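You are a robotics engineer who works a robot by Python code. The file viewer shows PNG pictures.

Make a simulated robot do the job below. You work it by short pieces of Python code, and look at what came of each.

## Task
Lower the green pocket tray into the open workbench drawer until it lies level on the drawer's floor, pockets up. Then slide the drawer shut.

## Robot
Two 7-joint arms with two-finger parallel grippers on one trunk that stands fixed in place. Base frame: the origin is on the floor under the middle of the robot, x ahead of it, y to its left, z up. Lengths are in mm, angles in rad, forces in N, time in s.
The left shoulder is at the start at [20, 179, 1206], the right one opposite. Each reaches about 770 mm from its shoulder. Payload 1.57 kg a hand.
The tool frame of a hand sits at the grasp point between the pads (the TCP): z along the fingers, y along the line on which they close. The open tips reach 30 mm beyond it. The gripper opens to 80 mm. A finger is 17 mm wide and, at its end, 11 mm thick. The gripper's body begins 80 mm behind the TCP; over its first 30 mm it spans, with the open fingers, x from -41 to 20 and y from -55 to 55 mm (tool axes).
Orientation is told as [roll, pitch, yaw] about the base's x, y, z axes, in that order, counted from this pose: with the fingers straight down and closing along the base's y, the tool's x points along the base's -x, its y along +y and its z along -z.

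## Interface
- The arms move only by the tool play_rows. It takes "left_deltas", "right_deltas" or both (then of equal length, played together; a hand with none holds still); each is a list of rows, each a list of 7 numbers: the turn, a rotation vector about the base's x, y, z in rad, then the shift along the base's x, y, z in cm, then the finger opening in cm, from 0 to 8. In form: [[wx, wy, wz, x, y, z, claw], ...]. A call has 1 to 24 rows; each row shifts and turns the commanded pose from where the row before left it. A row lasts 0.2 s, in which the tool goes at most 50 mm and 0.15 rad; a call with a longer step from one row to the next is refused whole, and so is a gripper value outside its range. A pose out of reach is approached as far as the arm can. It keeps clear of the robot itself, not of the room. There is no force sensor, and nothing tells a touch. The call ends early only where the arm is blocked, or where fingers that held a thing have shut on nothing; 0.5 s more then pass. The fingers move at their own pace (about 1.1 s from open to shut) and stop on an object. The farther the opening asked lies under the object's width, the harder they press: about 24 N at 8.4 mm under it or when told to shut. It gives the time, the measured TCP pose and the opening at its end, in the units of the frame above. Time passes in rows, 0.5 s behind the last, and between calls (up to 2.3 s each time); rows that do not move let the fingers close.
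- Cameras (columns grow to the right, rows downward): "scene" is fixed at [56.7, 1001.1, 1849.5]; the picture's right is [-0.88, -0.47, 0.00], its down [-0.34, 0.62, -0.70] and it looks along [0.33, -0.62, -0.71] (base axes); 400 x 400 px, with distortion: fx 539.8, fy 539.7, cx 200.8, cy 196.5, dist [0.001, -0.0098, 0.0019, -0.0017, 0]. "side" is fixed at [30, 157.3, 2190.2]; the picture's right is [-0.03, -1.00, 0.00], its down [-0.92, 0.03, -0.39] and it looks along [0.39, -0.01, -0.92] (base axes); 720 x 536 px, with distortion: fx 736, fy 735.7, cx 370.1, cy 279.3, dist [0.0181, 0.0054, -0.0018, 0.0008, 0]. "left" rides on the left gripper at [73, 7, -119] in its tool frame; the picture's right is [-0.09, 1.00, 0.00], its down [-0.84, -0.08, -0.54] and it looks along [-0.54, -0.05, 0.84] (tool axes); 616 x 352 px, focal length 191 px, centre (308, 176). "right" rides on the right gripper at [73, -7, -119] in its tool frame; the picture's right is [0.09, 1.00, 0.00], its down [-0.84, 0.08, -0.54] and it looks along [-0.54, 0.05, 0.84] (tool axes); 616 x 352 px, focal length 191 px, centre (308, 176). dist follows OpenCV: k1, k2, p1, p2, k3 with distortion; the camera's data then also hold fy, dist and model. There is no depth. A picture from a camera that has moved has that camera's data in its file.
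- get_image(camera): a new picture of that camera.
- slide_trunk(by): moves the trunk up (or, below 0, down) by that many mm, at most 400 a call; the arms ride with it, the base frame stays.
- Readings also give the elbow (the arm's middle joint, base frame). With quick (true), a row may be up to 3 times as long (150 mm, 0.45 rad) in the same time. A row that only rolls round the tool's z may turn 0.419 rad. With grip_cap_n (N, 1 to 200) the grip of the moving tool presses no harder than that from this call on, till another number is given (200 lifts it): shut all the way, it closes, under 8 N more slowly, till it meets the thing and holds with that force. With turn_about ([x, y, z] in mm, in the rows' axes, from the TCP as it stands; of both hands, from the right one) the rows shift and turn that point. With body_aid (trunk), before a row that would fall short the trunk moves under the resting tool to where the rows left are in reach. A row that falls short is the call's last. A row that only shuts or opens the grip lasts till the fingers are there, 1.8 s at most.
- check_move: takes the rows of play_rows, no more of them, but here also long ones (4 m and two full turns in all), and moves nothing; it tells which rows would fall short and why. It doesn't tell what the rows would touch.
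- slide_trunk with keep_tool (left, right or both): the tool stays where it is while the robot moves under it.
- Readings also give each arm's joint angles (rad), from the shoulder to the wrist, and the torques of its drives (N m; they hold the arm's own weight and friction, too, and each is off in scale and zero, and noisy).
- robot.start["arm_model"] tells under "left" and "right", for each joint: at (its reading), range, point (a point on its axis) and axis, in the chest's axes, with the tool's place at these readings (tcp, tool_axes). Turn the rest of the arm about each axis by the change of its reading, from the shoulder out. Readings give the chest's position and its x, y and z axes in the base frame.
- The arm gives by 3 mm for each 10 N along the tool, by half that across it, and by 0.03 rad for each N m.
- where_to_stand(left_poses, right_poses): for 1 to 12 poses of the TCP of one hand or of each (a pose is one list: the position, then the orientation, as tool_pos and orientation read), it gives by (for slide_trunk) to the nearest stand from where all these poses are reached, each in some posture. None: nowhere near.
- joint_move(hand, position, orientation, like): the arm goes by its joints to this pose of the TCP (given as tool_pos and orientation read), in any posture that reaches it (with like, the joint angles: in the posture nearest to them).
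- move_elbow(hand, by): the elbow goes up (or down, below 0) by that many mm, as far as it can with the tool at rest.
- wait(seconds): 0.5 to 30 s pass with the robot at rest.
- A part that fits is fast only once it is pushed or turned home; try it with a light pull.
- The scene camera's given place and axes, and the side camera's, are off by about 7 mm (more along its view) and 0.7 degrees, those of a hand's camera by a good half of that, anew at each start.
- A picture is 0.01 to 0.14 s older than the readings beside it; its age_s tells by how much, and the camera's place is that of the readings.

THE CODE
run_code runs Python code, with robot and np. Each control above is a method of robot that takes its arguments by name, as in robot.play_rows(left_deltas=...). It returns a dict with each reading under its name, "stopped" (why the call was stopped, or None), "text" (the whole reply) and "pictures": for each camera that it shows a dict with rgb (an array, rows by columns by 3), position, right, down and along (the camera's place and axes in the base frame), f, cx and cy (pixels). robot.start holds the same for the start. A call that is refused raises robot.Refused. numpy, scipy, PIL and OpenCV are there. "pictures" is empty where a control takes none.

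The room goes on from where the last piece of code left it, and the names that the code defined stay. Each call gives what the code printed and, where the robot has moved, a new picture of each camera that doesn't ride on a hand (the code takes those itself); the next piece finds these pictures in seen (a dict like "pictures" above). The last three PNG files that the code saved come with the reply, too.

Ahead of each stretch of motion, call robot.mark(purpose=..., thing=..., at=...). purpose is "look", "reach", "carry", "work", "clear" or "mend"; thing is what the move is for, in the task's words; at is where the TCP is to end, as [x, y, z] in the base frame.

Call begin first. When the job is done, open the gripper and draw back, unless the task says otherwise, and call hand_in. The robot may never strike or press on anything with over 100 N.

Request:
begin()

```text
The code runs in /workdir/runs/start0.
t: 0.0
left_tool_pos: [415.4, 368.0, 1163.8]
left_orientation: [0.0, 0.0, -0.001]
left_grip_width: 79.7
left_joint angles: [1.861, 1.066, -1.405, 1.374, 1.634, -2.011, 0.333]
left_joint torques: [13.66, -2.31, 3.24, -0.4, -0.02, 0.01, -0.06]
left_elbow: [177.3, 420.7, 1256.2]
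right_tool_pos: [454.3, -88.7, 1120.8]
right_orientation: [0.0, 0.001, -0.001]
right_grip_width: 80.2
right_joint angles: [1.682, 0.463, -1.304, 1.428, -1.513, 1.897, -2.152]
right_joint torques: [14.55, -0.28, 5.38, -0.84, 0.04, -0.13, 0.36]
right_elbow: [292.8, -288.7, 1240.1]
trunk travel left (down, up): [-259.0, 311.0]
chest position: [1.4, -0.1, 1205.0]
chest axes: [[1.0, -0.0002, 0.0], [0.0002, 1.0, 0.0], [0.0, 0.0, 1.0]]
at 0 s; pictures: scene, side
```

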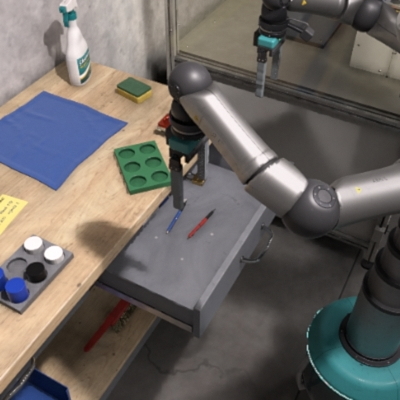

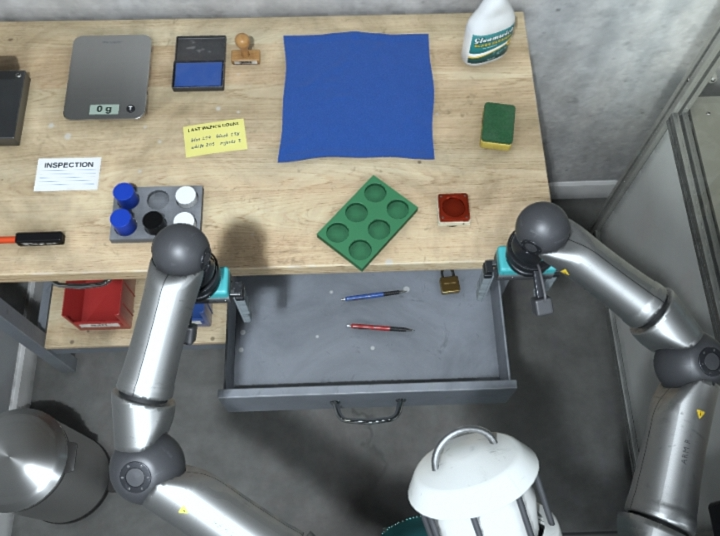

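```python
from PIL import Image
import cv2
S=robot.start
print(S.keys())
print(S['arm_model'])
P={}
for c in ['scene','side','left','right']:
    r=robot.get_image(camera=c)
    P[c]=r['pictures'][c]
    print(c,{k:v for k,v in P[c].items() if k!='rgb'})
def save(img,name,box=None,s=1):
    im=Image.fromarray(np.asarray(img).astype(np.uint8))
    if box: im=im.crop(box)
    im=im.resize((int(im.width*s),int(im.height*s)),Image.BICUBIC)
    im.save(name)
save(P['side']['rgb'],'a.png',(200,150,560,450),3)
save(P['scene']['rgb'],'b.png',(60,80,320,360),4)
save(np.vstack([P['left']['rgb'],P['right']['rgb']]),'c.png',None,1.6)
```

```text
dict_keys(['stopped', 'text', 't', 'left_tool_pos', 'left_orientation', 'left_grip_width', 'left_joint angles', 'left_joint torques', 'left_elbow', 'right_tool_pos', 'right_orientation', 'right_grip_width', 'right_joint angles', 'right_joint torques', 'right_elbow', 'trunk travel left (down, up)', 'chest position', 'chest axes', 'pictures', 'arm_model'])
{'left': {'at': [1.86122, 1.06692, -1.40482, 1.3734, 1.63363, -2.0101, 0.33301], 'range': [[-1.15192, 2.96706], [-0.40143, 2.56563], [-2.56563, 2.56563], [0.03491, 2.51327], [-2.86234, 2.86234], [-2.00713, 2.00713], [-3.00197, 3.00197]], 'point': [[20.0, 113.2, 0.0], [20.0, 179.2, 0.0], [60.4, 255.7, 12.1], [176.8, 420.8, 51.7], [258.9, 422.3, 89.9], [415.3, 368.4, 167.6], [415.3, 368.3, 112.6]], 'axis': [[0.0, -1.0, 0.0], [-0.2864, 0.0, 0.9581], [-0.4626, -0.8757, -0.1383], [0.4211, -0.0798, -0.9035], [-0.8558, 0.2952, -0.4249], [-0.3265, -0.9452, 0.0009], [0.0006, 0.0007, 1.0]], 'slides': [False, False, False, False, False, False, False], 'tcp': [415.2, 368.2, -42.4], 'tool_axes': [[-1.0, -0.0004, 0.0006], [-0.0004, 1.0, -0.0007], [-0.0006, -0.0007, -1.0]]}, 'right': {'at': [1.6825, 0.46286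, -1.30428, 1.42698, -1.51337, 1.89682, -2.15286], 'range': [[-1.15192, 2.96706], [-0.40143, 2.56563], [-2.56563, 2.56563], [0.03491, 2.51327], [-2.86234, 2.86234], [-2.00713, 2.00713], [-3.00197, 3.00197]], 'point': [[20.0, -113.2, 0.0], [20.0, -179.2, 0.0], [97.7, -218.2, 8.7], [290.2, -284.8, 37.8], [358.4, -232.8, 66.9], [453.8, -88.4, 125.6], [453.8, -88.3, 70.6]], 'axis': [[0.0, -1.0, 0.0], [0.1114, 0.0, -0.9938], [0.8892, -0.4465, 0.0997], [-0.2244, -0.2357, 0.9456], [0.5219, 0.7903, 0.3209], [-0.8345, 0.5511, 0.0], [0.0003, 0.0005, -1.0]], 'slides': [False, False, False, False, False, False, False], 'tcp': [453.9, -88.3, -84.4], 'tool_axes': [[-1.0, 0.0016, -0.0003], [0.0016, 1.0, 0.0005], [0.0003, 0.0005, -1.0]]}}
scene {'position': array([  56.7, 1001.1, 1849.5]), 'right': array([-0.8804, -0.4742,  0.    ]), 'down': array([-0.3366,  0.6249, -0.7044]), 'along': array([ 0.334 , -0.6201, -0.7098]), 'f': 539.8, 'cx': 200.8, 'cy': 196.5, 'fy': 539.7, 'dist': array([ 0.001 , -0.0098,  0.0019, -0.0017,  0.    ]), 'model': 'radial', 'age_s': 0.033}
side {'position': array([  30. ,  157.3, 2190.2]), 'right': array([-0.0284, -0.9996,  0.    ]), 'down': array([-0.9218,  0.0262, -0.3868]), 'along': array([ 0.3867, -0.011 , -0.9222]), 'f': 736.0, 'cx': 370.1, 'cy': 279.3, 'fy': 735.7, 'dist': array([ 0.0181,  0.0054, -0.0018,  0.0008,  0.    ]), 'model': 'radial', 'age_s': 0.049}
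left {'position': array([ 342.4,  376. , 1281.5]), 'right': array([0.0929, 0.9957, 0.    ]), 'down': array([ 0.8369, -0.078 ,  0.5419]), 'along': array([ 0.5396, -0.0502, -0.8405]), 'f': 190.7, 'cx': 308.0, 'cy': 176.0, 'age_s': 0.051}
right {'position': array([ 380.6,  -94.4, 1240.6]), 'right': array([-9.160e-02,  9.958e-01,  9.000e-04]), 'down': array([0.8369, 0.0765, 0.5419]), 'along': array([ 0.5397,  0.0503, -0.8404]), 'f': 190.7, 'cx': 308.0, 'cy': 176.0, 'age_s': 0.021}
at 0 s; pictures: a.png, b.png, c.png
```

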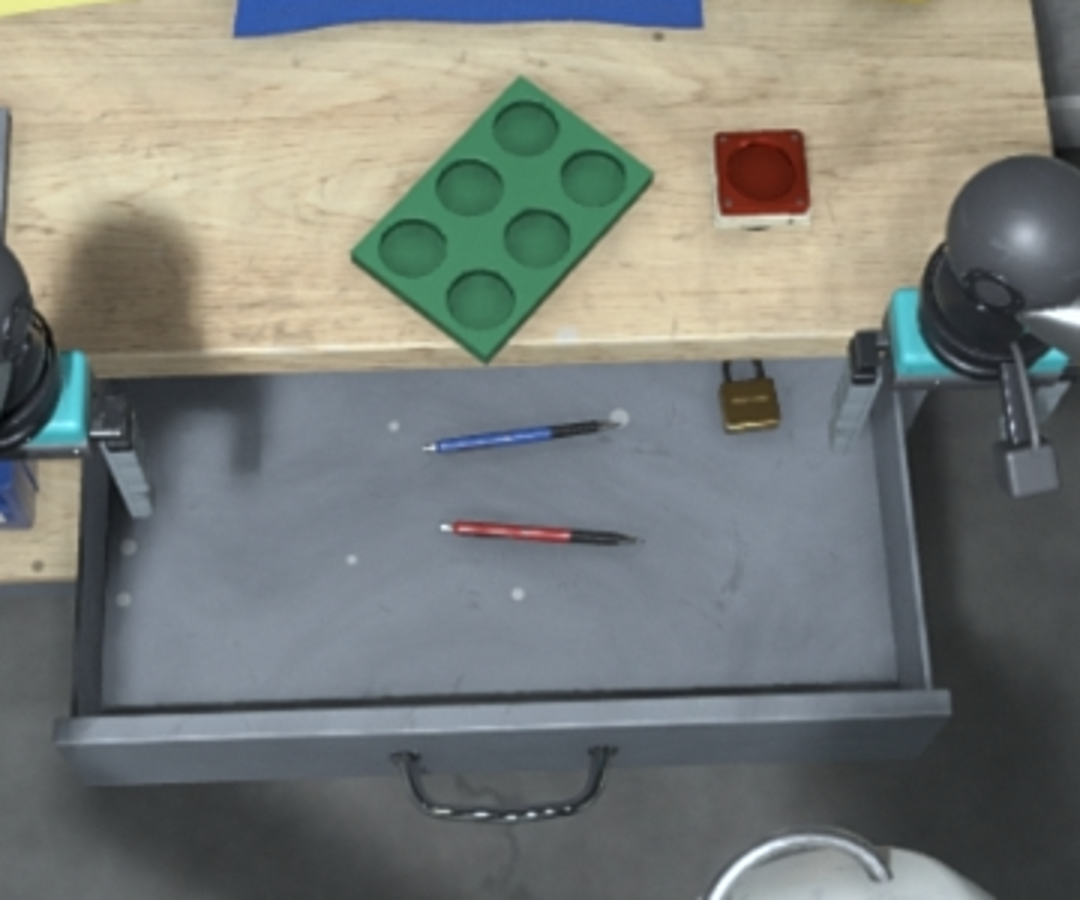

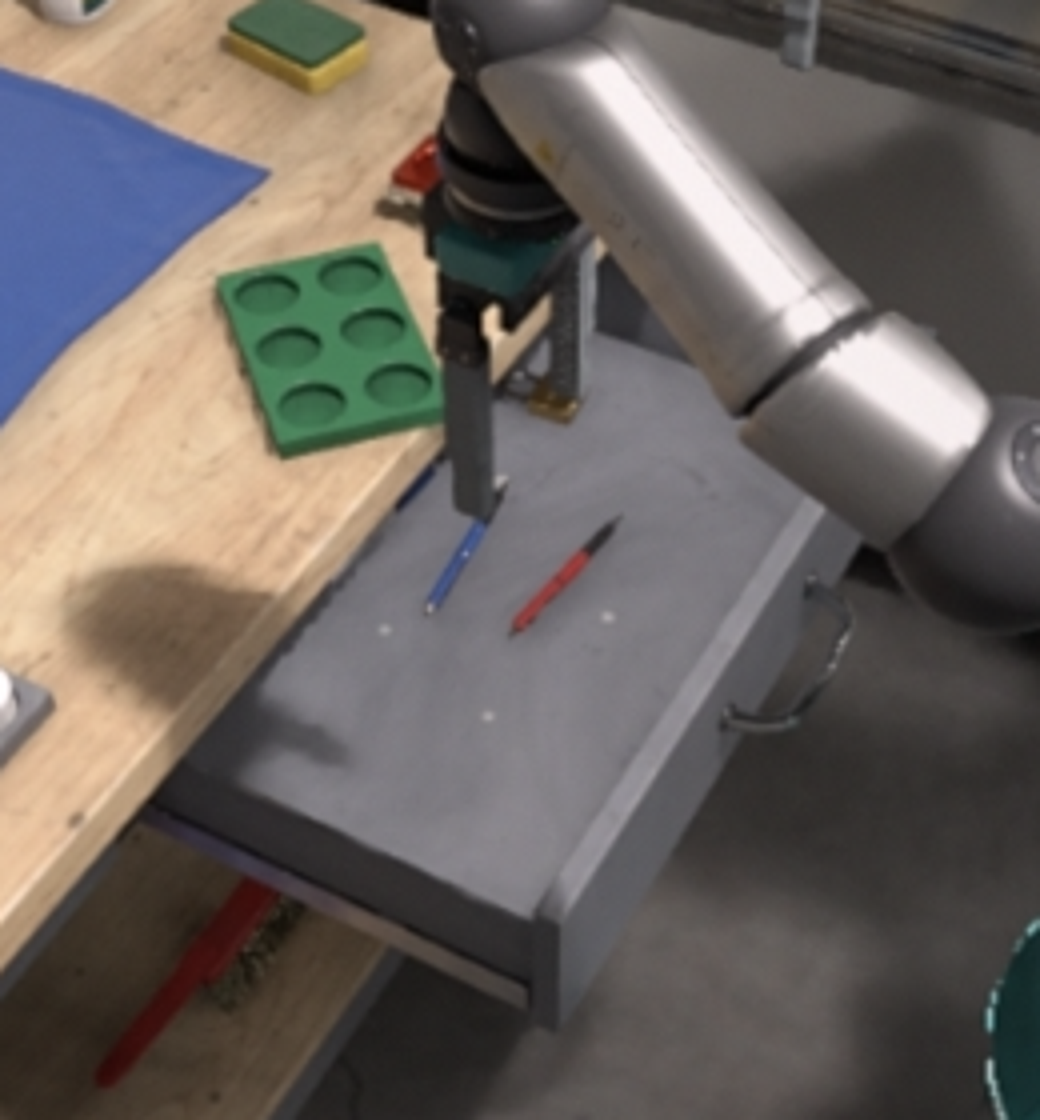

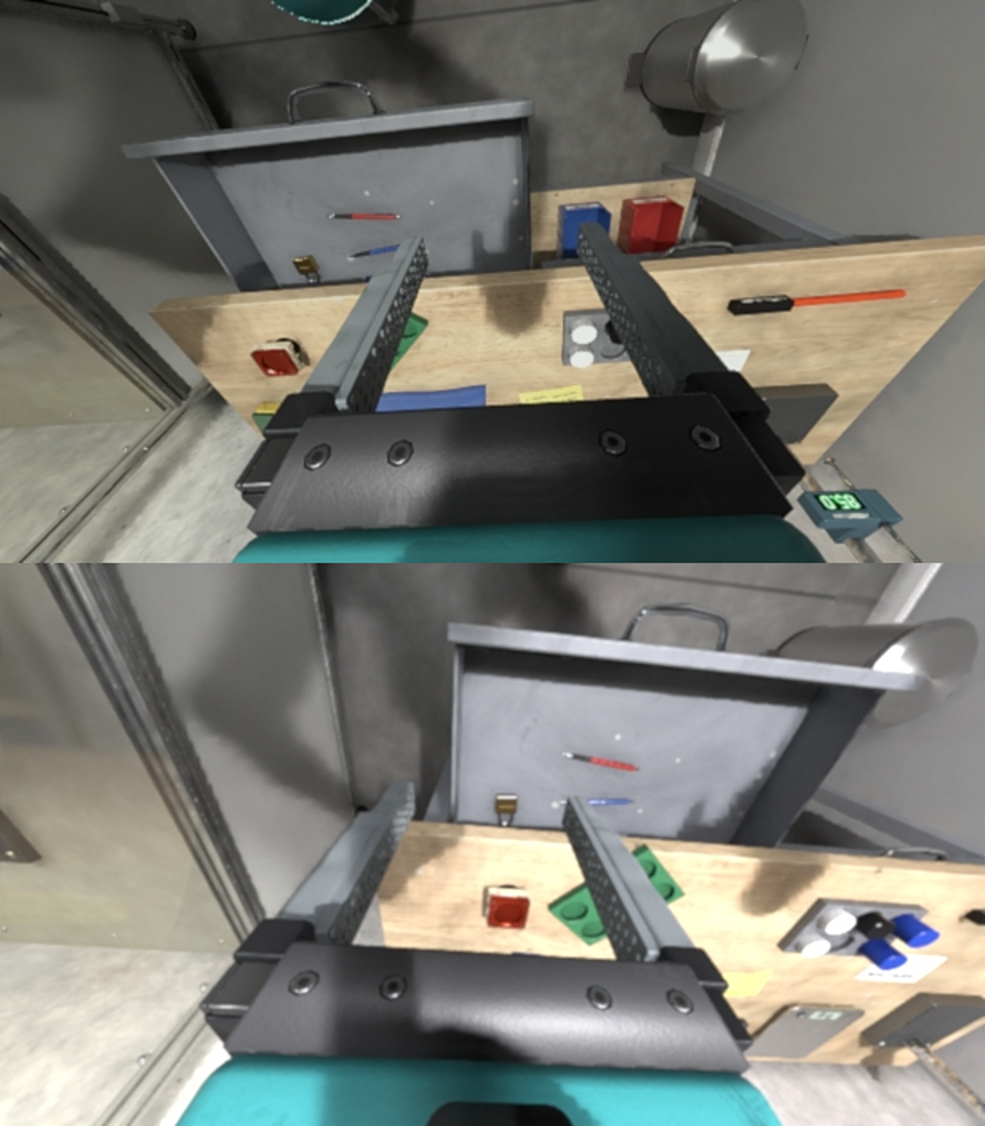

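```python
def ray(p,uv):
    u,v=uv
    fx=p['f'];fy=p.get('fy',fx)
    if 'dist' in p:
        K=np.array([[fx,0,p['cx']],[0,fy,p['cy']],[0,0,1]])
        x,y=cv2.undistortPoints(np.array([[[u,v]]],float),K,np.array(p['dist'],float))[0,0]
    else: x,y=(u-p['cx'])/fx,(v-p['cy'])/fy
    d=x*np.array(p['right'])+y*np.array(p['down'])+np.array(p['along'])
    return np.array(p['position'],float),d/np.linalg.norm(d)
def proj(p,X):
    X=np.atleast_2d(X)-np.array(p['position'])
    c=np.stack([X@np.array(p[k]) for k in('right','down','along')],1)
    fx=p['f'];fy=p.get('fy',fx)
    K=np.array([[fx,0,p['cx']],[0,fy,p['cy']],[0,0,1]])
    return cv2.projectPoints(c.astype(float),np.zeros(3),np.zeros(3),K,np.array(p.get('dist',np.zeros(5)),float))[0][:,0]
def onz(p,uv,z):
    o,d=ray(p,uv);return o+d*(z-o[2])/d[2]
def tri(obs):
    A=np.zeros((3,3));b=np.zeros(3);R=[]
    for p,uv in obs:
        o,d=ray(p,uv);M=np.eye(3)-np.outer(d,d);A+=M;b+=M@o;R.append((o,M))
    X=np.linalg.solve(A,b)
    return X.round(1),[round(float(np.linalg.norm(M@(X-o))),1) for o,M in R]
sd=lambda x,y:(P['side'],(200+x/3-.5,150+y/3-.5))
sc=lambda x,y:(P['scene'],(60+x/4-.5,80+y/4-.5))
lf=lambda x,y:(P['left'],(x/1.6-.5,y/1.6-.5))
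rt=lambda x,y:(P['right'],(x/1.6-.5,y/1.6-352-.5))
print('tray far',tri([sd(521,76),sc(217,277),rt(590,945)]))
print('tray right',tri([sd(653,174),sc(378,243),rt(548,910)]))
print('tray left',tri([sd(352,254),sc(281,445),rt(684,893)]))
print('tray near',tri([sd(486,357),lf(427,321),rt(644,846)]))
print('redpen tip',tri([sd(643,541),sc(622,516),lf(329,216),rt(563,754)]))
print('redpen end',tri([sd(441,527),sc(511,635),lf(401,216),rt(640,769)]))
print('blue end',tri([sd(424,449),sc(429,613),rt(634,802)]))
print('spot',tri([sd(517,594),sc(608,617),lf(367,193),rt(618,737)]))
print('spot',tri([sd(351,560),sc(488,716),lf(431,203),rt(678,760)]))
print('front top left outer',tri([sd(55,743),sc(558,918),lf(533,100),rt(925,677)]))
print('front top right outer',tri([sd(950,713),lf(122,146),rt(449,623)]))
print('handle root L',tri([sd(403,760),sc(729,717)]))
print('handle root R',tri([sd(603,751),sc(813,587)]))
save(P['side']['rgb'],'a.png',(305,165,430,280),8)
save(P['scene']['rgb'],'b.png',(100,130,190,205),11)
save(P['right']['rgb'],'c.png',(330,160,440,250),9)
```

```text
tray far (array([804.1, 120. , 888.4]), [9.2, 5.9, 7.0])
tray right (array([728.7,  32.8, 885.3]), [10.4, 5.4, 7.8])
tray left (array([674.5, 235.2, 886.4]), [8.8, 6.5, 7.3])
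tray near (array([655.6, 187. , 820.3]), [38.3, 57.1, 23.2])
redpen tip (array([524. ,  43.4, 722.3]), [8.6, 4.2, 2.2, 7.9])
redpen end (array([536.9, 182.5, 725.3]), [10.6, 5.7, 3.5, 8.5])
blue end (array([598.1, 193.6, 725.3]), [10.1, 5.6, 8.3])
spot (array([489. , 130.4, 719.2]), [10.7, 4.8, 3.4, 8.8])
spot (array([517.7, 245.3, 719.5]), [10.8, 5.9, 4.0, 8.7])
front top left outer (array([366. , 425.2, 831.6]), [8.2, 8.0, 3.9, 8.1])
front top right outer (array([ 365.7, -135.5,  832.2]), [9.7, 2.0, 9.7])
handle root L (array([362.1, 218. , 788.7]), [0.9, 0.9])
handle root R (array([363.5,  88.7, 782.7]), [1.3, 1.3])
at 0 s; pictures: a.png, b.png, c.png
```

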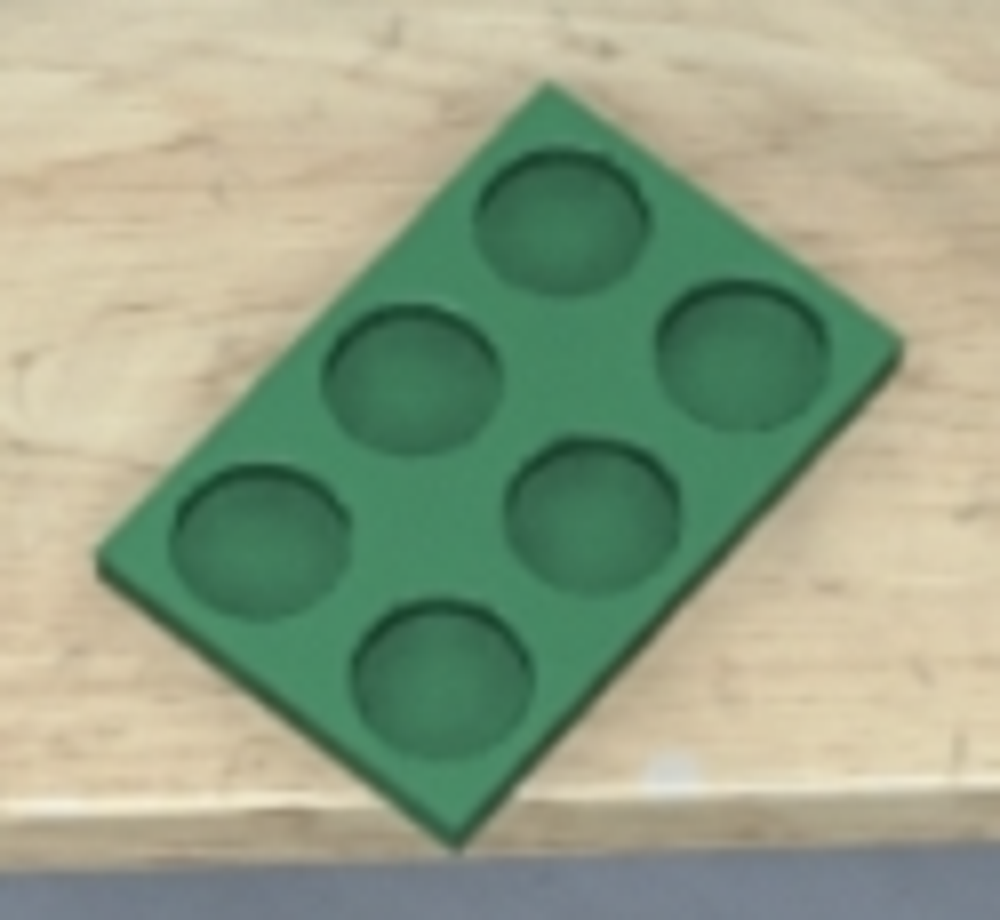

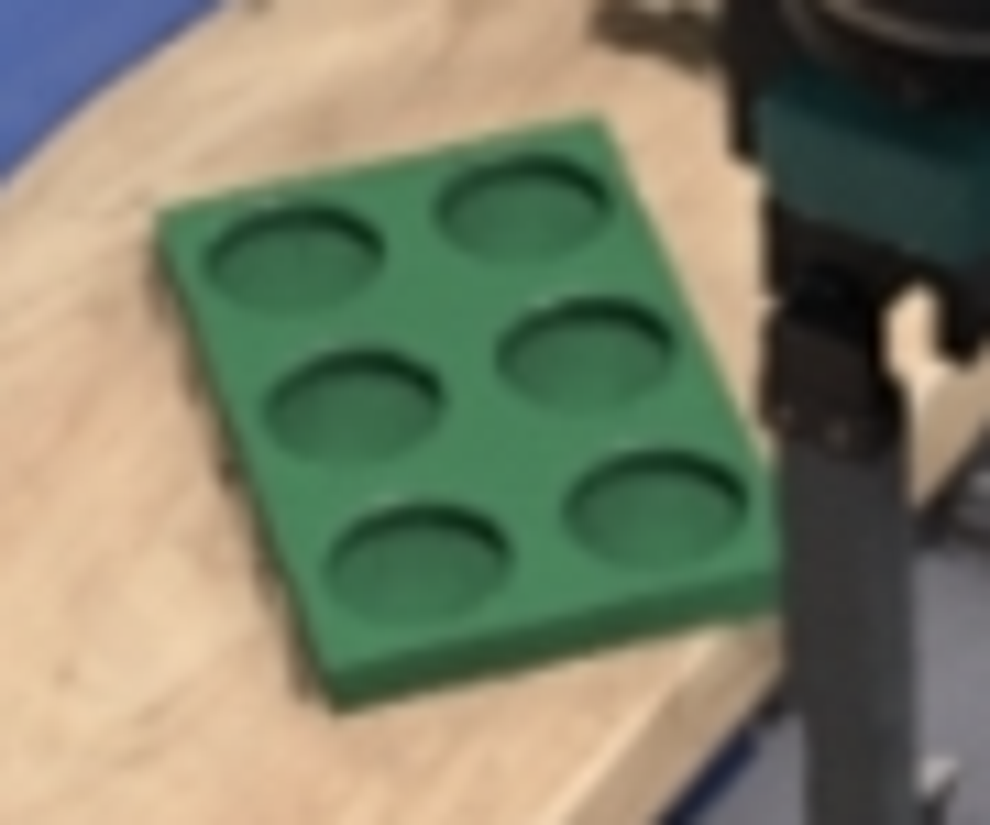

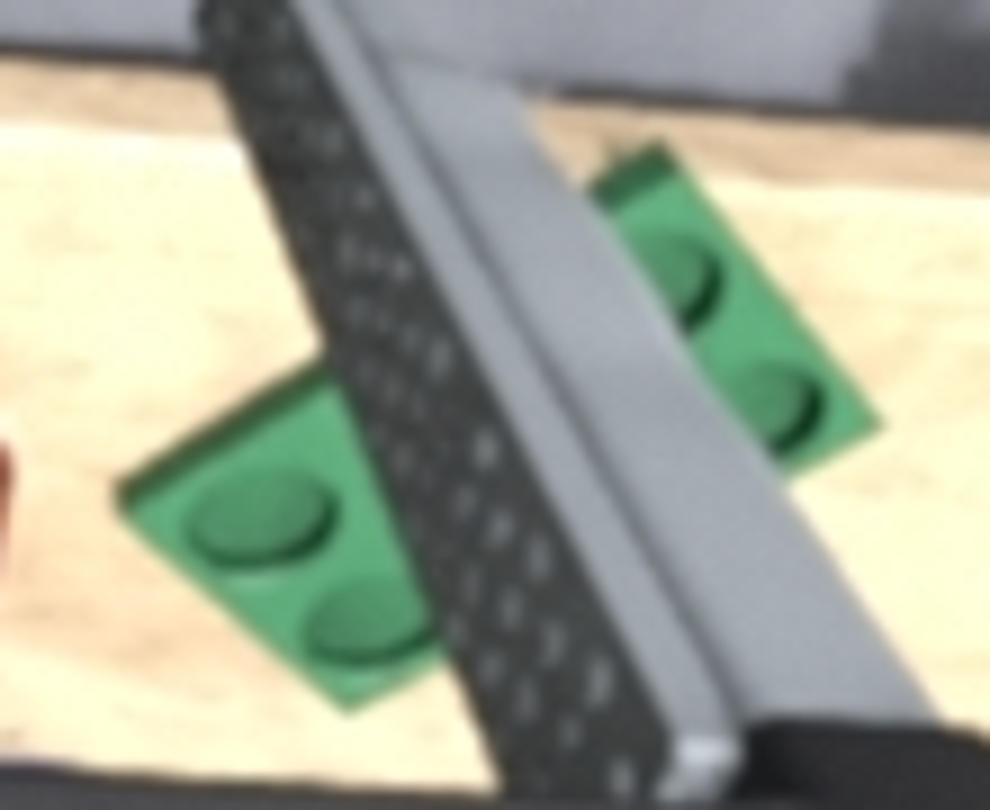

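```python
from scipy.spatial.transform import Rotation as Rot
def grab(c,n=4):
    ps=[robot.get_image(camera=c)['pictures'][c] for i in range(n)]
    p=dict(ps[-1]);p['rgb']=np.mean([q['rgb'].astype(float) for q in ps],0);return p
for c in P: P[c]=grab(c)
def fk(hand,q):
    m=S['arm_model'][hand];R=np.eye(3);t=np.zeros(3);pts=[]
    for i in range(7):
        a=np.array(m['axis'][i]);p=np.array(m['point'][i]);Ri=Rot.from_rotvec(a/np.linalg.norm(a)*(q[i]-m['at'][i])).as_matrix()
        pts.append(R@p+t);t=R@(p-Ri@p)+t;R=R@Ri
    return R@np.array(m['tcp'])+t,R@np.array(m['tool_axes']).T,np.array(pts)
for q4 in [0.035,0.1,0.2,0.3,0.4,0.5,0.6]:
    q=list(S['arm_model']['left']['at']);q[3]=q4
    _,_,pts=fk('left',q);print(q4,np.linalg.norm(pts[5]-pts[1]).round(1))
for tilt in [15,20,23,26,30,35]:
    a=np.radians(tilt);tip=np.array([678,154,882.]);tcp=tip-30*np.array([np.sin(a),0,-np.cos(a)])
    r=robot.where_to_stand(left_poses=[list(tcp)+[0,-a,0.06]]);print(tilt,r['text'])
save(P['left']['rgb'],'a.png',(60,40,360,270),4)
save(P['right']['rgb'],'b.png',(230,10,616,290),3)
save(P['left']['rgb'],'c.png',(316,90,616,290),4)
```

```text
0.035 561.0
0.1 562.2
0.2 562.9
0.3 562.2
0.4 560.2
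0.5 556.7
0.6 551.8
15 by: None
20 by: None
23 by: None
26 by: None
30 by: None
35 by: -100.0
at 0 s; pictures: scene, side, a.png, b.png, c.png
```

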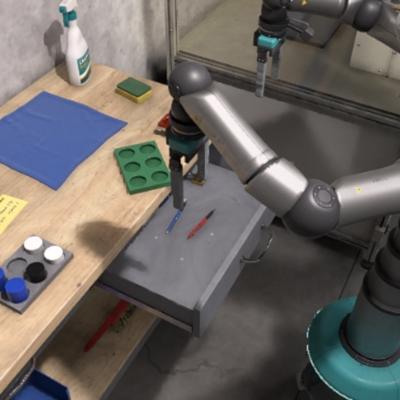

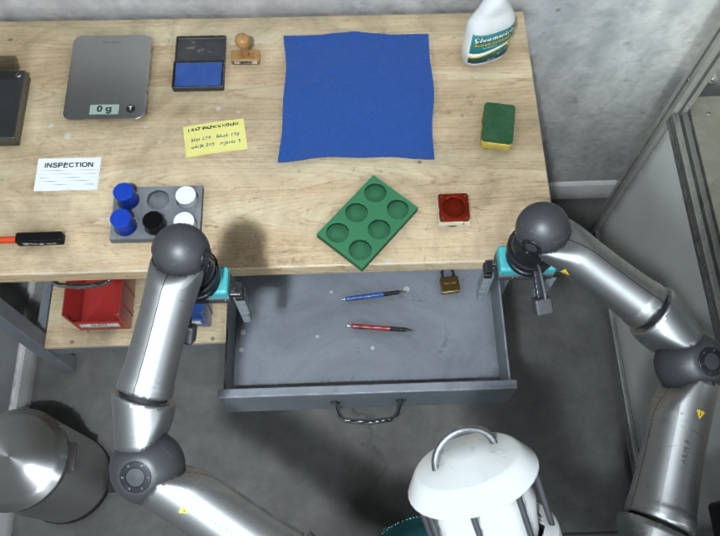

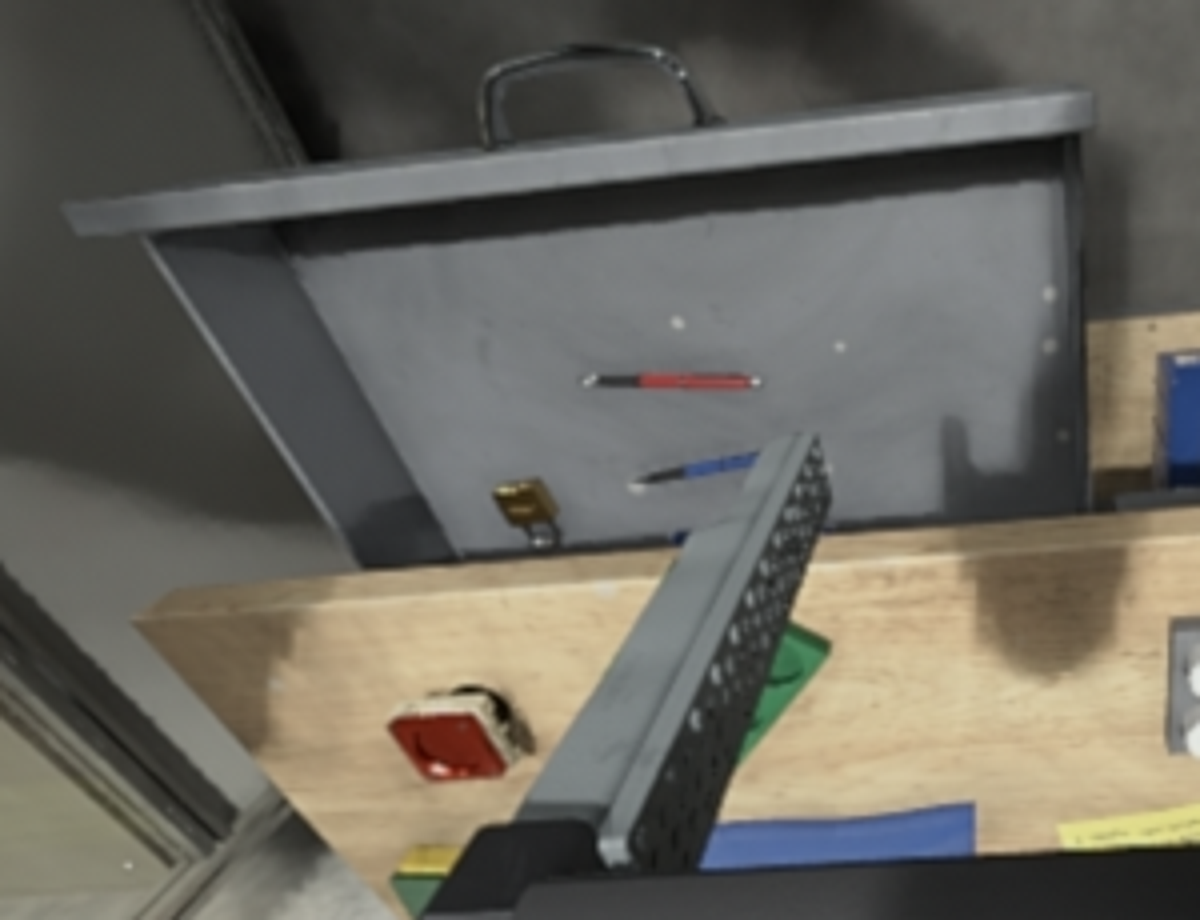

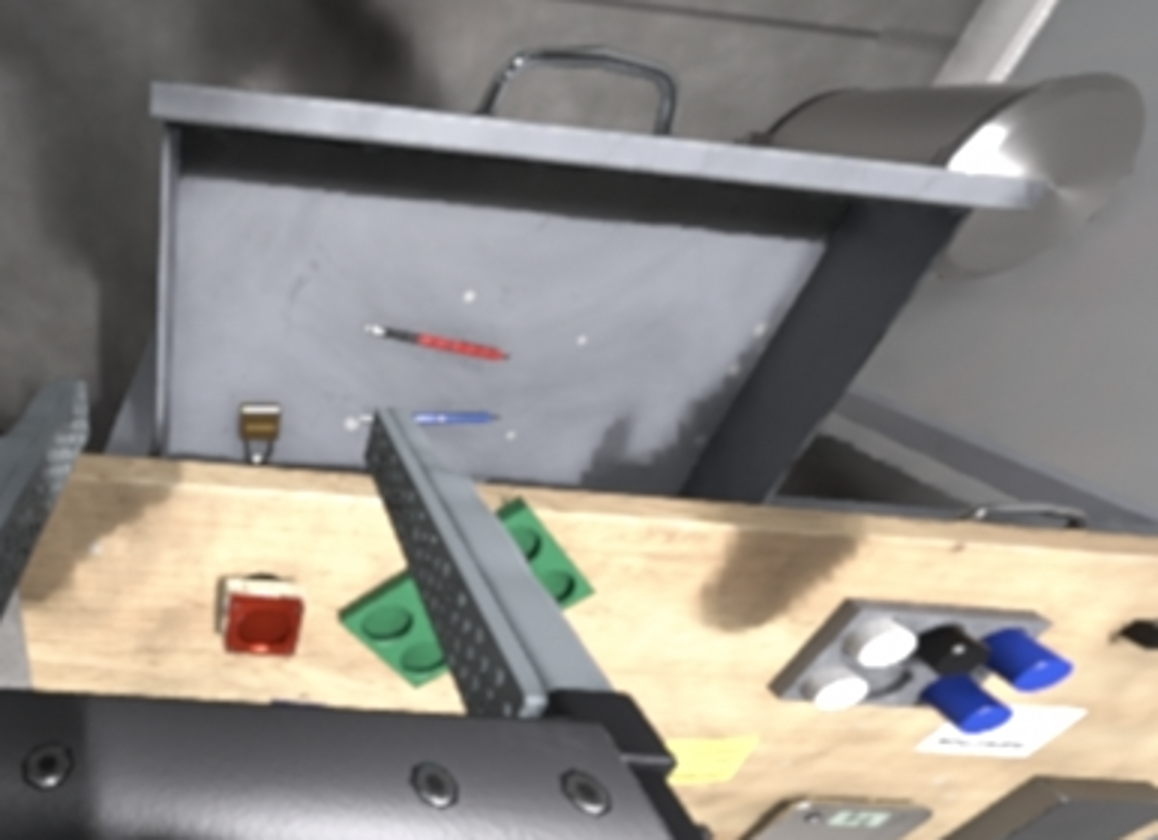

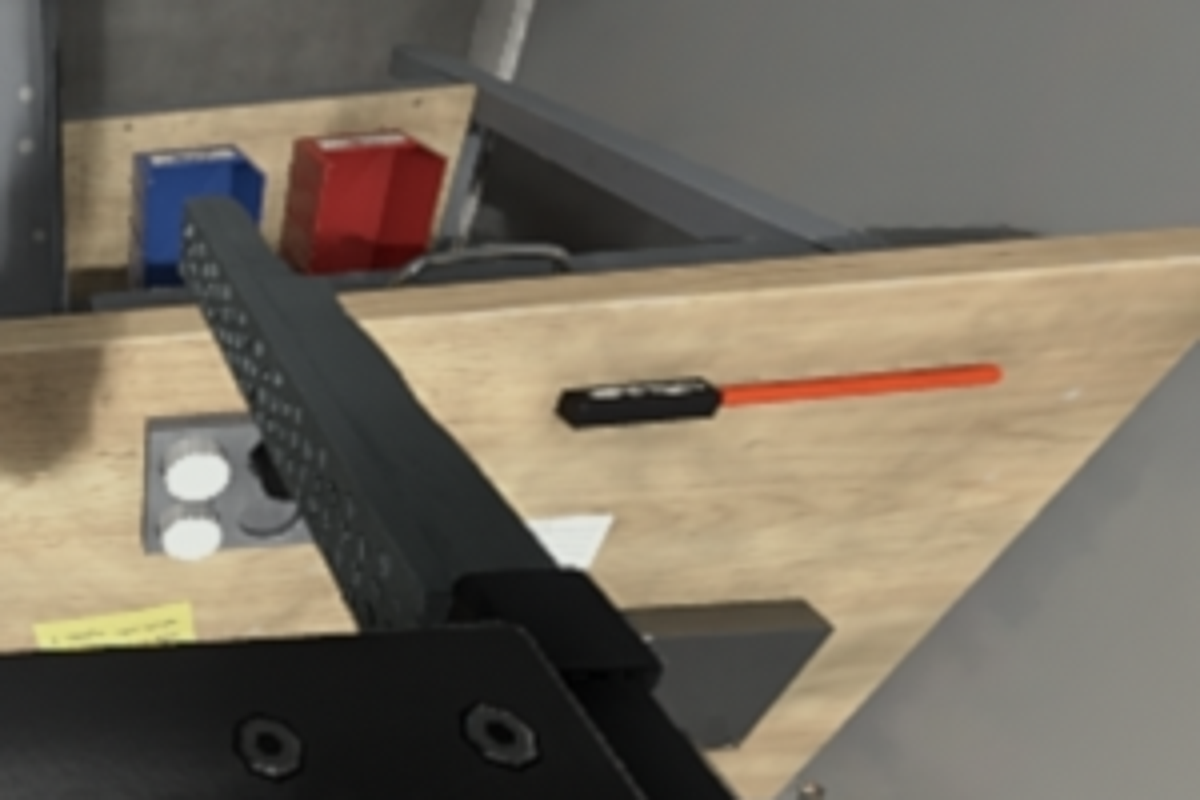

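```python
from scipy.optimize import least_squares
def E(o,s): return lambda x,y:(o[0]+x/s,o[1]+y/s)
a=E((200,150),3);a8=E((305,165),8);b=E((60,80),4);b11=E((100,130),11);l=E((60,40),4);r_=E((230,10),3);r9=E((330,160),9);l2=E((316,90),4)
OB={'side':dict(A=a(517,594),B=a(351,560),C=a(393,426),D=a(619,417),E=a(124,599),F=a(129,547),bs=a(567,335),flo=a(55,743),fli=a(56,719),fro=a(950,713),fri=a(948,690),cl=a(234,38),cr=a(703,28),tf=a8(549,79),tr=a8(904,341),tl=a8(97,553),tn=a8(455,832),ins=(34,191.5),ny=(247.5,149)),
'scene':dict(A=b(608,617),B=b(488,716),C=b(385,630),cr=b(271,174),flo=b(558,918),fli=b(535,908),tf=b11(156,214),tr=b11(602,114),tl=b11(330,673),cl=(56,190.5)),
'left':dict(A=l(678,322),B=l(840,346),D=l(636,486),E=l(1048,294),F=l(1049,346),bs=l(604,590),flo=l(1093,92),fli=l(1095,128),fro=l(62,205),fri=l(78,236),tl=l(831,645),cl=l(975,802),ins=l2(613,515),ny=l2(34,626)),
'right':dict(A=r_(469,296),B=r_(582,340),C=r_(510,435),D=r_(350,423),E=r_(759,329),F=r_(733,369),fro=r_(152,82),fri=r_(151,118),flo=r_(1050,180),fli=r_(1030,209),tf=r9(347,714),tr=r9(122,513),tl=r9(886,425),tn=r9(672,170),ins=r_(1087,709),ny=None)}
del OB['right']['ny']
def adj(p,x):
    q=dict(p);B=np.stack([p['right'],p['down'],p['along']],1)
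    q['position']=p['position']+B@x[:3];B2=B@Rot.from_rotvec(x[3:]).as_matrix()
    q['right'],q['down'],q['along']=B2.T;return q
CAM={'side':'side','scene':'scene','left':'left','right':'right'}
cams=['side','scene','left','right']
def BA(groups,verbose=True):
    names=sorted({k for v in OB.values() for k in v if sum(k in w for w in OB.values())>1})
    X0=np.array([tri([(P[c],OB[c][n]) for c in OB if n in OB[c]])[0] for n in names])
    def res(x,show=False):
        X=dict(zip(names,x[24:].reshape(-1,3)));o=[]
        for i,c in enumerate(cams):
            s=(5,.009) if i<2 else (2.7,.005)
            o+=list(x[6*i:6*i+3]/s[0])+list(x[6*i+3:6*i+6]/s[1])
        for v in OB:
            i=cams.index(CAM[v]);q=adj(P[v],x[6*i:6*i+6]);ns=[n for n in OB[v] if n in X]
            e=proj(q,np.array([X[n] for n in ns]))-np.array([OB[v][n] for n in ns])
            if show: print(v,{n:round(float(np.linalg.norm(k)),1) for n,k in zip(ns,e)})
            o+=list(e.ravel()/.4)
        for g in groups:
            z=np.array([X[n][2] for n in g if n in X]);o+=list((z-z.mean())/.4)
        return np.array(o)
    s=least_squares(res,np.r_[np.zeros(24),X0.ravel()],x_scale=np.r_[np.tile([1,1,1,.002,.002,.002],4),np.ones(X0.size)],loss='soft_l1')
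    res(s.x,verbose)
    cov=np.linalg.inv(s.jac.T@s.jac);sdv=np.sqrt(np.diag(cov))
    C={c:s.x[6*i:6*i+6] for i,c in enumerate(cams)};X=dict(zip(names,s.x[24:].reshape(-1,3)))
    for c in C: print(c,C[c][:3].round(1),np.degrees(C[c][3:]).round(2))
    for n,k in zip(names,sdv[24:].reshape(-1,3)): print(n,X[n].round(1),k.round(1))
    return C,X
G=[list('ABCDEF'),['flo','fli','fro','fri'],['tf','tr','tl','tn'],['bs','ins','ny']]
C,X=BA(G)
Q={c:adj(P[c],C[c]) for c in cams}
for u,v in [('tf','tl'),('tr','tn'),('tf','tr'),('tl','tn')]:
    d=X[u]-X[v];print(u,v,np.linalg.norm(d).round(1),np.degrees(np.arctan2(d[1],d[0])).round(1))
zt=X['tf'][2]
for c in [(563,221),(742,355),(412,379),(593,514),(261,541),(443,678)]:
    print(onz(Q['side'],a8(*c),zt).round(1))
print('dia',np.linalg.norm(onz(Q['side'],a8(350,678),zt)-onz(Q['side'],a8(536,678),zt)))
zb=X['bs'][2]
print('edge',onz(Q['side'],a8(20,810),zb),onz(Q['side'],a8(980,782),zb),onz(Q['left'],l(134,620),zb),onz(Q['left'],l2(1190,262),zb))
print('handle mid',tri([(Q['side'],a(507,816)),(Q['left'],l(578,52)),(Q['right'],r_(598,56)),(Q['scene'],b(832,672))]))
```

```text
side {'A': 0.1, 'B': 0.1, 'C': 0.1, 'D': 0.4, 'E': 0.2, 'F': 0.1, 'bs': 0.0, 'flo': 0.1, 'fli': 0.2, 'fro': 0.3, 'fri': 0.3, 'cl': 0.1, 'cr': 0.1, 'tf': 0.4, 'tr': 0.3, 'tl': 0.3, 'tn': 0.6, 'ins': 0.2, 'ny': 0.2}
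scene {'A': 0.1, 'B': 0.0, 'C': 0.2, 'cr': 0.2, 'flo': 0.5, 'fli': 0.1, 'tf': 0.4, 'tr': 0.2, 'tl': 0.2, 'cl': 0.1}
left {'A': 0.2, 'B': 0.3, 'D': 0.1, 'E': 0.4, 'F': 0.1, 'bs': 0.1, 'flo': 0.1, 'fli': 0.3, 'fro': 0.6, 'fri': 0.4, 'tl': 2.4, 'cl': 0.1, 'ins': 0.1, 'ny': 0.3}
right {'A': 0.0, 'B': 0.2, 'C': 0.3, 'D': 0.5, 'E': 0.1, 'F': 0.0, 'fro': 0.5, 'fri': 0.6, 'flo': 0.5, 'fli': 0.1, 'tf': 0.3, 'tr': 0.6, 'tl': 0.4, 'tn': 0.7, 'ins': 0.2}
side [-0.4  0.5 -0.7] [-0.1   0.51  0.21]
scene [ 2.8  1.6 -2.2] [ 0.12  0.09 -0.58]
left [-3.   0.4  0.3] [ 0.06 -0.23 -0.06]
right [1.9 0.8 0.8] [-0.02  0.17  0.29]
A [485.5 126.8 724.4] [2.8 3.1 3.7]
B [514.3 241.6 724.4] [2.8 3.1 3.7]
C [613.8 210.8 724.3] [3.1 3.2 3.7]
D [615.3  48.4 724.3] [3.1 3.3 3.7]
E [490.9 398.3 724.4] [2.9 3.3 3.7]
F [528.8 396.1 724.3] [3.  3.3 3.7]
bs [611.7  91.5 880.2] [2.8 3.1 3.7]
cl [843.  310.4 879.4] [3.7 3.4 3.8]
cr [842.  -13.  877.7] [4.  3.6 4.4]
fli [379.1 420.4 836.3] [2.6 3.  3.2]
flo [363.6 420.  836.3] [2.6 3.  3.2]
fri [ 379.5 -139.4  836.4] [2.7 3.3 3.2]
fro [ 363.7 -138.6  836.2] [2.7 3.3 3.2]
ins [789.1 800.  880.2] [4.3 4.4 3.7]
ny [877.2 374.2 880.2] [4.  3.5 3.7]
tf [799.8 115.1 891.5] [3.5 3.3 3.3]
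tl [669.9 230.8 891.5] [2.9 3.1 3.2]
tn [594.1 144.1 891.4] [2.9 3.1 3.3]
tr [722.1  29.3 891.5] [3.2 3.3 3.3]
tf tl 174.0 -41.7
tr tn 172.0 -41.9
tf tr 115.7 47.9
tl tn 115.1 48.8
[759.4 112.5 891.5]
[720.   69.4 891.5]
[715.9 151.7 891.5]
[677.1 108.3 891.5]
[672.3 190.  891.5]
[633.9 146.5 891.5]
dia 45.216513568941444
edge [607.07494223 250.10724889 880.2150566 ] [606.99830056  16.537375   880.2150566 ] [ 606.98444509 -232.85114094  880.2150566 ] [ 608.18460924 1059.31258242  880.2150566 ]
handle mid (array([319.9, 140.4, 776.9]), [1.2, 1.0, 1.2, 2.5])
at 0 s; pictures: none, as the robot has not moved
```

```python
R0=np.diag([-1.,1,-1])
def RR(o): return Rot.from_euler('xyz',o).as_matrix()@R0
def ORI(R): return Rot.from_matrix(R@R0.T).as_euler('xyz')
def pose(tip,tilt,yaw,roll=0):
    R=RR(np.radians([roll,-tilt,yaw]));return np.array(tip,float)-30*R[:,2],R
cur=(np.array(S['left_tool_pos']),RR(S['left_orientation']))
def row(p0,p1,g): return list(Rot.from_matrix(p1[1]@p0[1].T).as_rotvec())+list((p1[0]-p0[0])/10)+[g/10]
for tip,tilt,yaw in [((675,149,886),26,3),((675,149,886),28,3),((675,149,886),30,3),((675,149,886),33,3),((696,130,886),45,-42),((696,130,886),50,-42),((634,146,886),17,0),((634,146,886),20,0),((634,146,886),23,0)]:
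    p=pose(tip,tilt,yaw);w=p[0]-210*p[1][:,2]
    r=robot.check_move(left_deltas=[row(cur,p,60)])
    print(tip,tilt,yaw,np.linalg.norm(w-[21.4,179,1205]).round(),np.linalg.norm((w-[21.4,179,1205])[:2]).round(),r['text'])
```

```text
(675, 149, 886) 26 3 559.0 550.0 every row is in reach
(675, 149, 886) 28 3 553.0 542.0 every row is in reach
(675, 149, 886) 30 3 546.0 535.0 every row is in reach
(675, 149, 886) 33 3 537.0 524.0 every row is in reach
(696, 130, 886) 45 -42 572.0 552.0 left hand would fall short: row 1 (row 1: the arm is stretched; short by 15.0 mm and 0.035 rad; the last pose is in reach with the trunk moved by -50.0 mm; with body_aid the robot looks for a place from which the rows are in reach)
(696, 130, 886) 50 -42 567.0 543.0 left hand would fall short: row 1 (row 1: the arm is stretched; short by 8.0 mm and 0.017 rad; the last pose is in reach with the trunk moved by -50.0 mm; with body_aid the robot looks for a place from which the rows are in reach)
(634, 146, 886) 17 0 551.0 543.0 every row is in reach
(634, 146, 886) 20 0 540.0 532.0 every row is in reach
(634, 146, 886) 23 0 529.0 520.0 every row is in reach
at 0 s; pictures: scene, side
```

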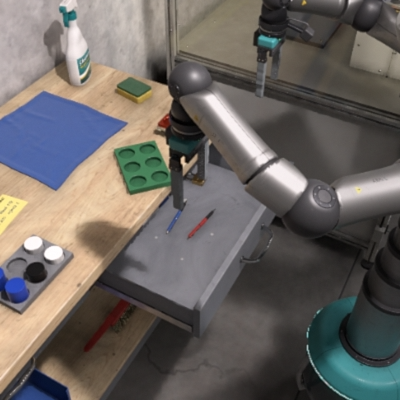

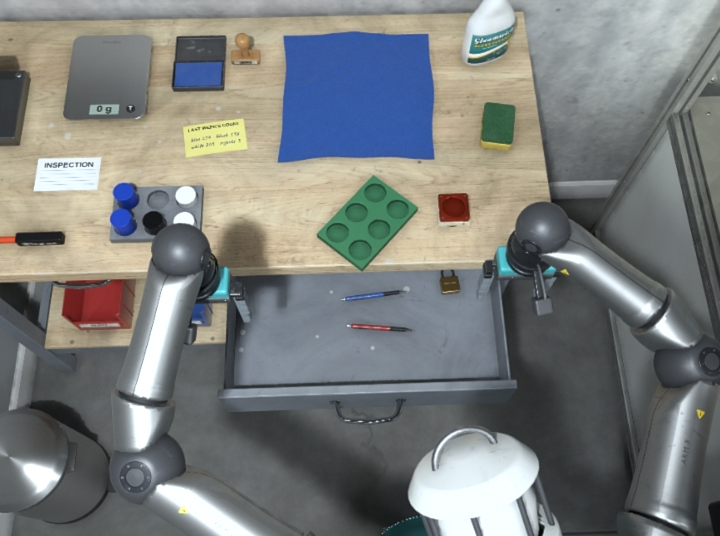

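```python
from scipy.spatial.transform import Slerp
from scipy.interpolate import PchipInterpolator
def meas(r): return np.array(r['left_tool_pos'],float),RR(r['left_orientation'])
def ease(n):
    t=np.arange(1,n+1)/n;return t*t*(3-2*t)*0.7+0.3*t
def mkrows(p0,poses,gs):
    rows=[]
    for p,g in zip(poses,gs): rows.append([float(v) for v in row(p0,p,g)]);p0=p
    return rows
def show(r):
    p=meas(r);print('t',r['t'],'stopped',r['stopped'],'tcp',p[0],'tip',(p[0]+30*p[1][:,2]).round(1),'ori',np.degrees(r['left_orientation']).round(1),'g',r['left_grip_width'])
    print('q',r['left_joint angles'],'tau',r['left_joint torques'],'elbow',r['left_elbow'],'chest',r['chest position'])
def play(poses,gs,**k):
    global cur,last
    rows=mkrows(cur,poses,gs);last=robot.play_rows(left_deltas=rows,**k);cur=poses[-1];show(last);return last
s0=np.array([415.4,368,1133.8,0,0,80]);s1=np.array([661,148.5,916,28,3.3,66])
ss=[s0+(s1-s0)*e for e in ease(13)]
ps=[pose(s[:3],s[3],s[4]) for s in ss];gs=[s[5] for s in ss]
chk=robot.check_move(left_deltas=mkrows(cur,ps,gs))['text'];print(chk)
if 'every row' in chk:
    robot.mark(purpose='reach',thing='green pocket tray',at=[float(v) for v in ps[-1][0]])
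    r1=play(ps,gs)
    P['L1']=grab('left');CAM['L1']='left'
    save(P['L1']['rgb'],'a.png',None,2)
    save(P['L1']['rgb'],'b.png',(180,50,440,270),4.5)
```

```text
every row is in reach
t 3.1 stopped None tcp [646.  147.5 942. ] tip [660.1 148.2 915.5] ori [ -0.3 -28.1   3.3] g 66.9
q [1.431, 0.333, -1.585, 0.841, 1.216, -1.033, 0.668] tau [21.1, 0.44, 2.51, 0.01, -0.35, 0.49, 0.01] elbow [300.4, 248.8, 1164.7] chest [-0.4, 1.7, 1203.1]
at 3 s; pictures: scene, side, a.png, b.png
```

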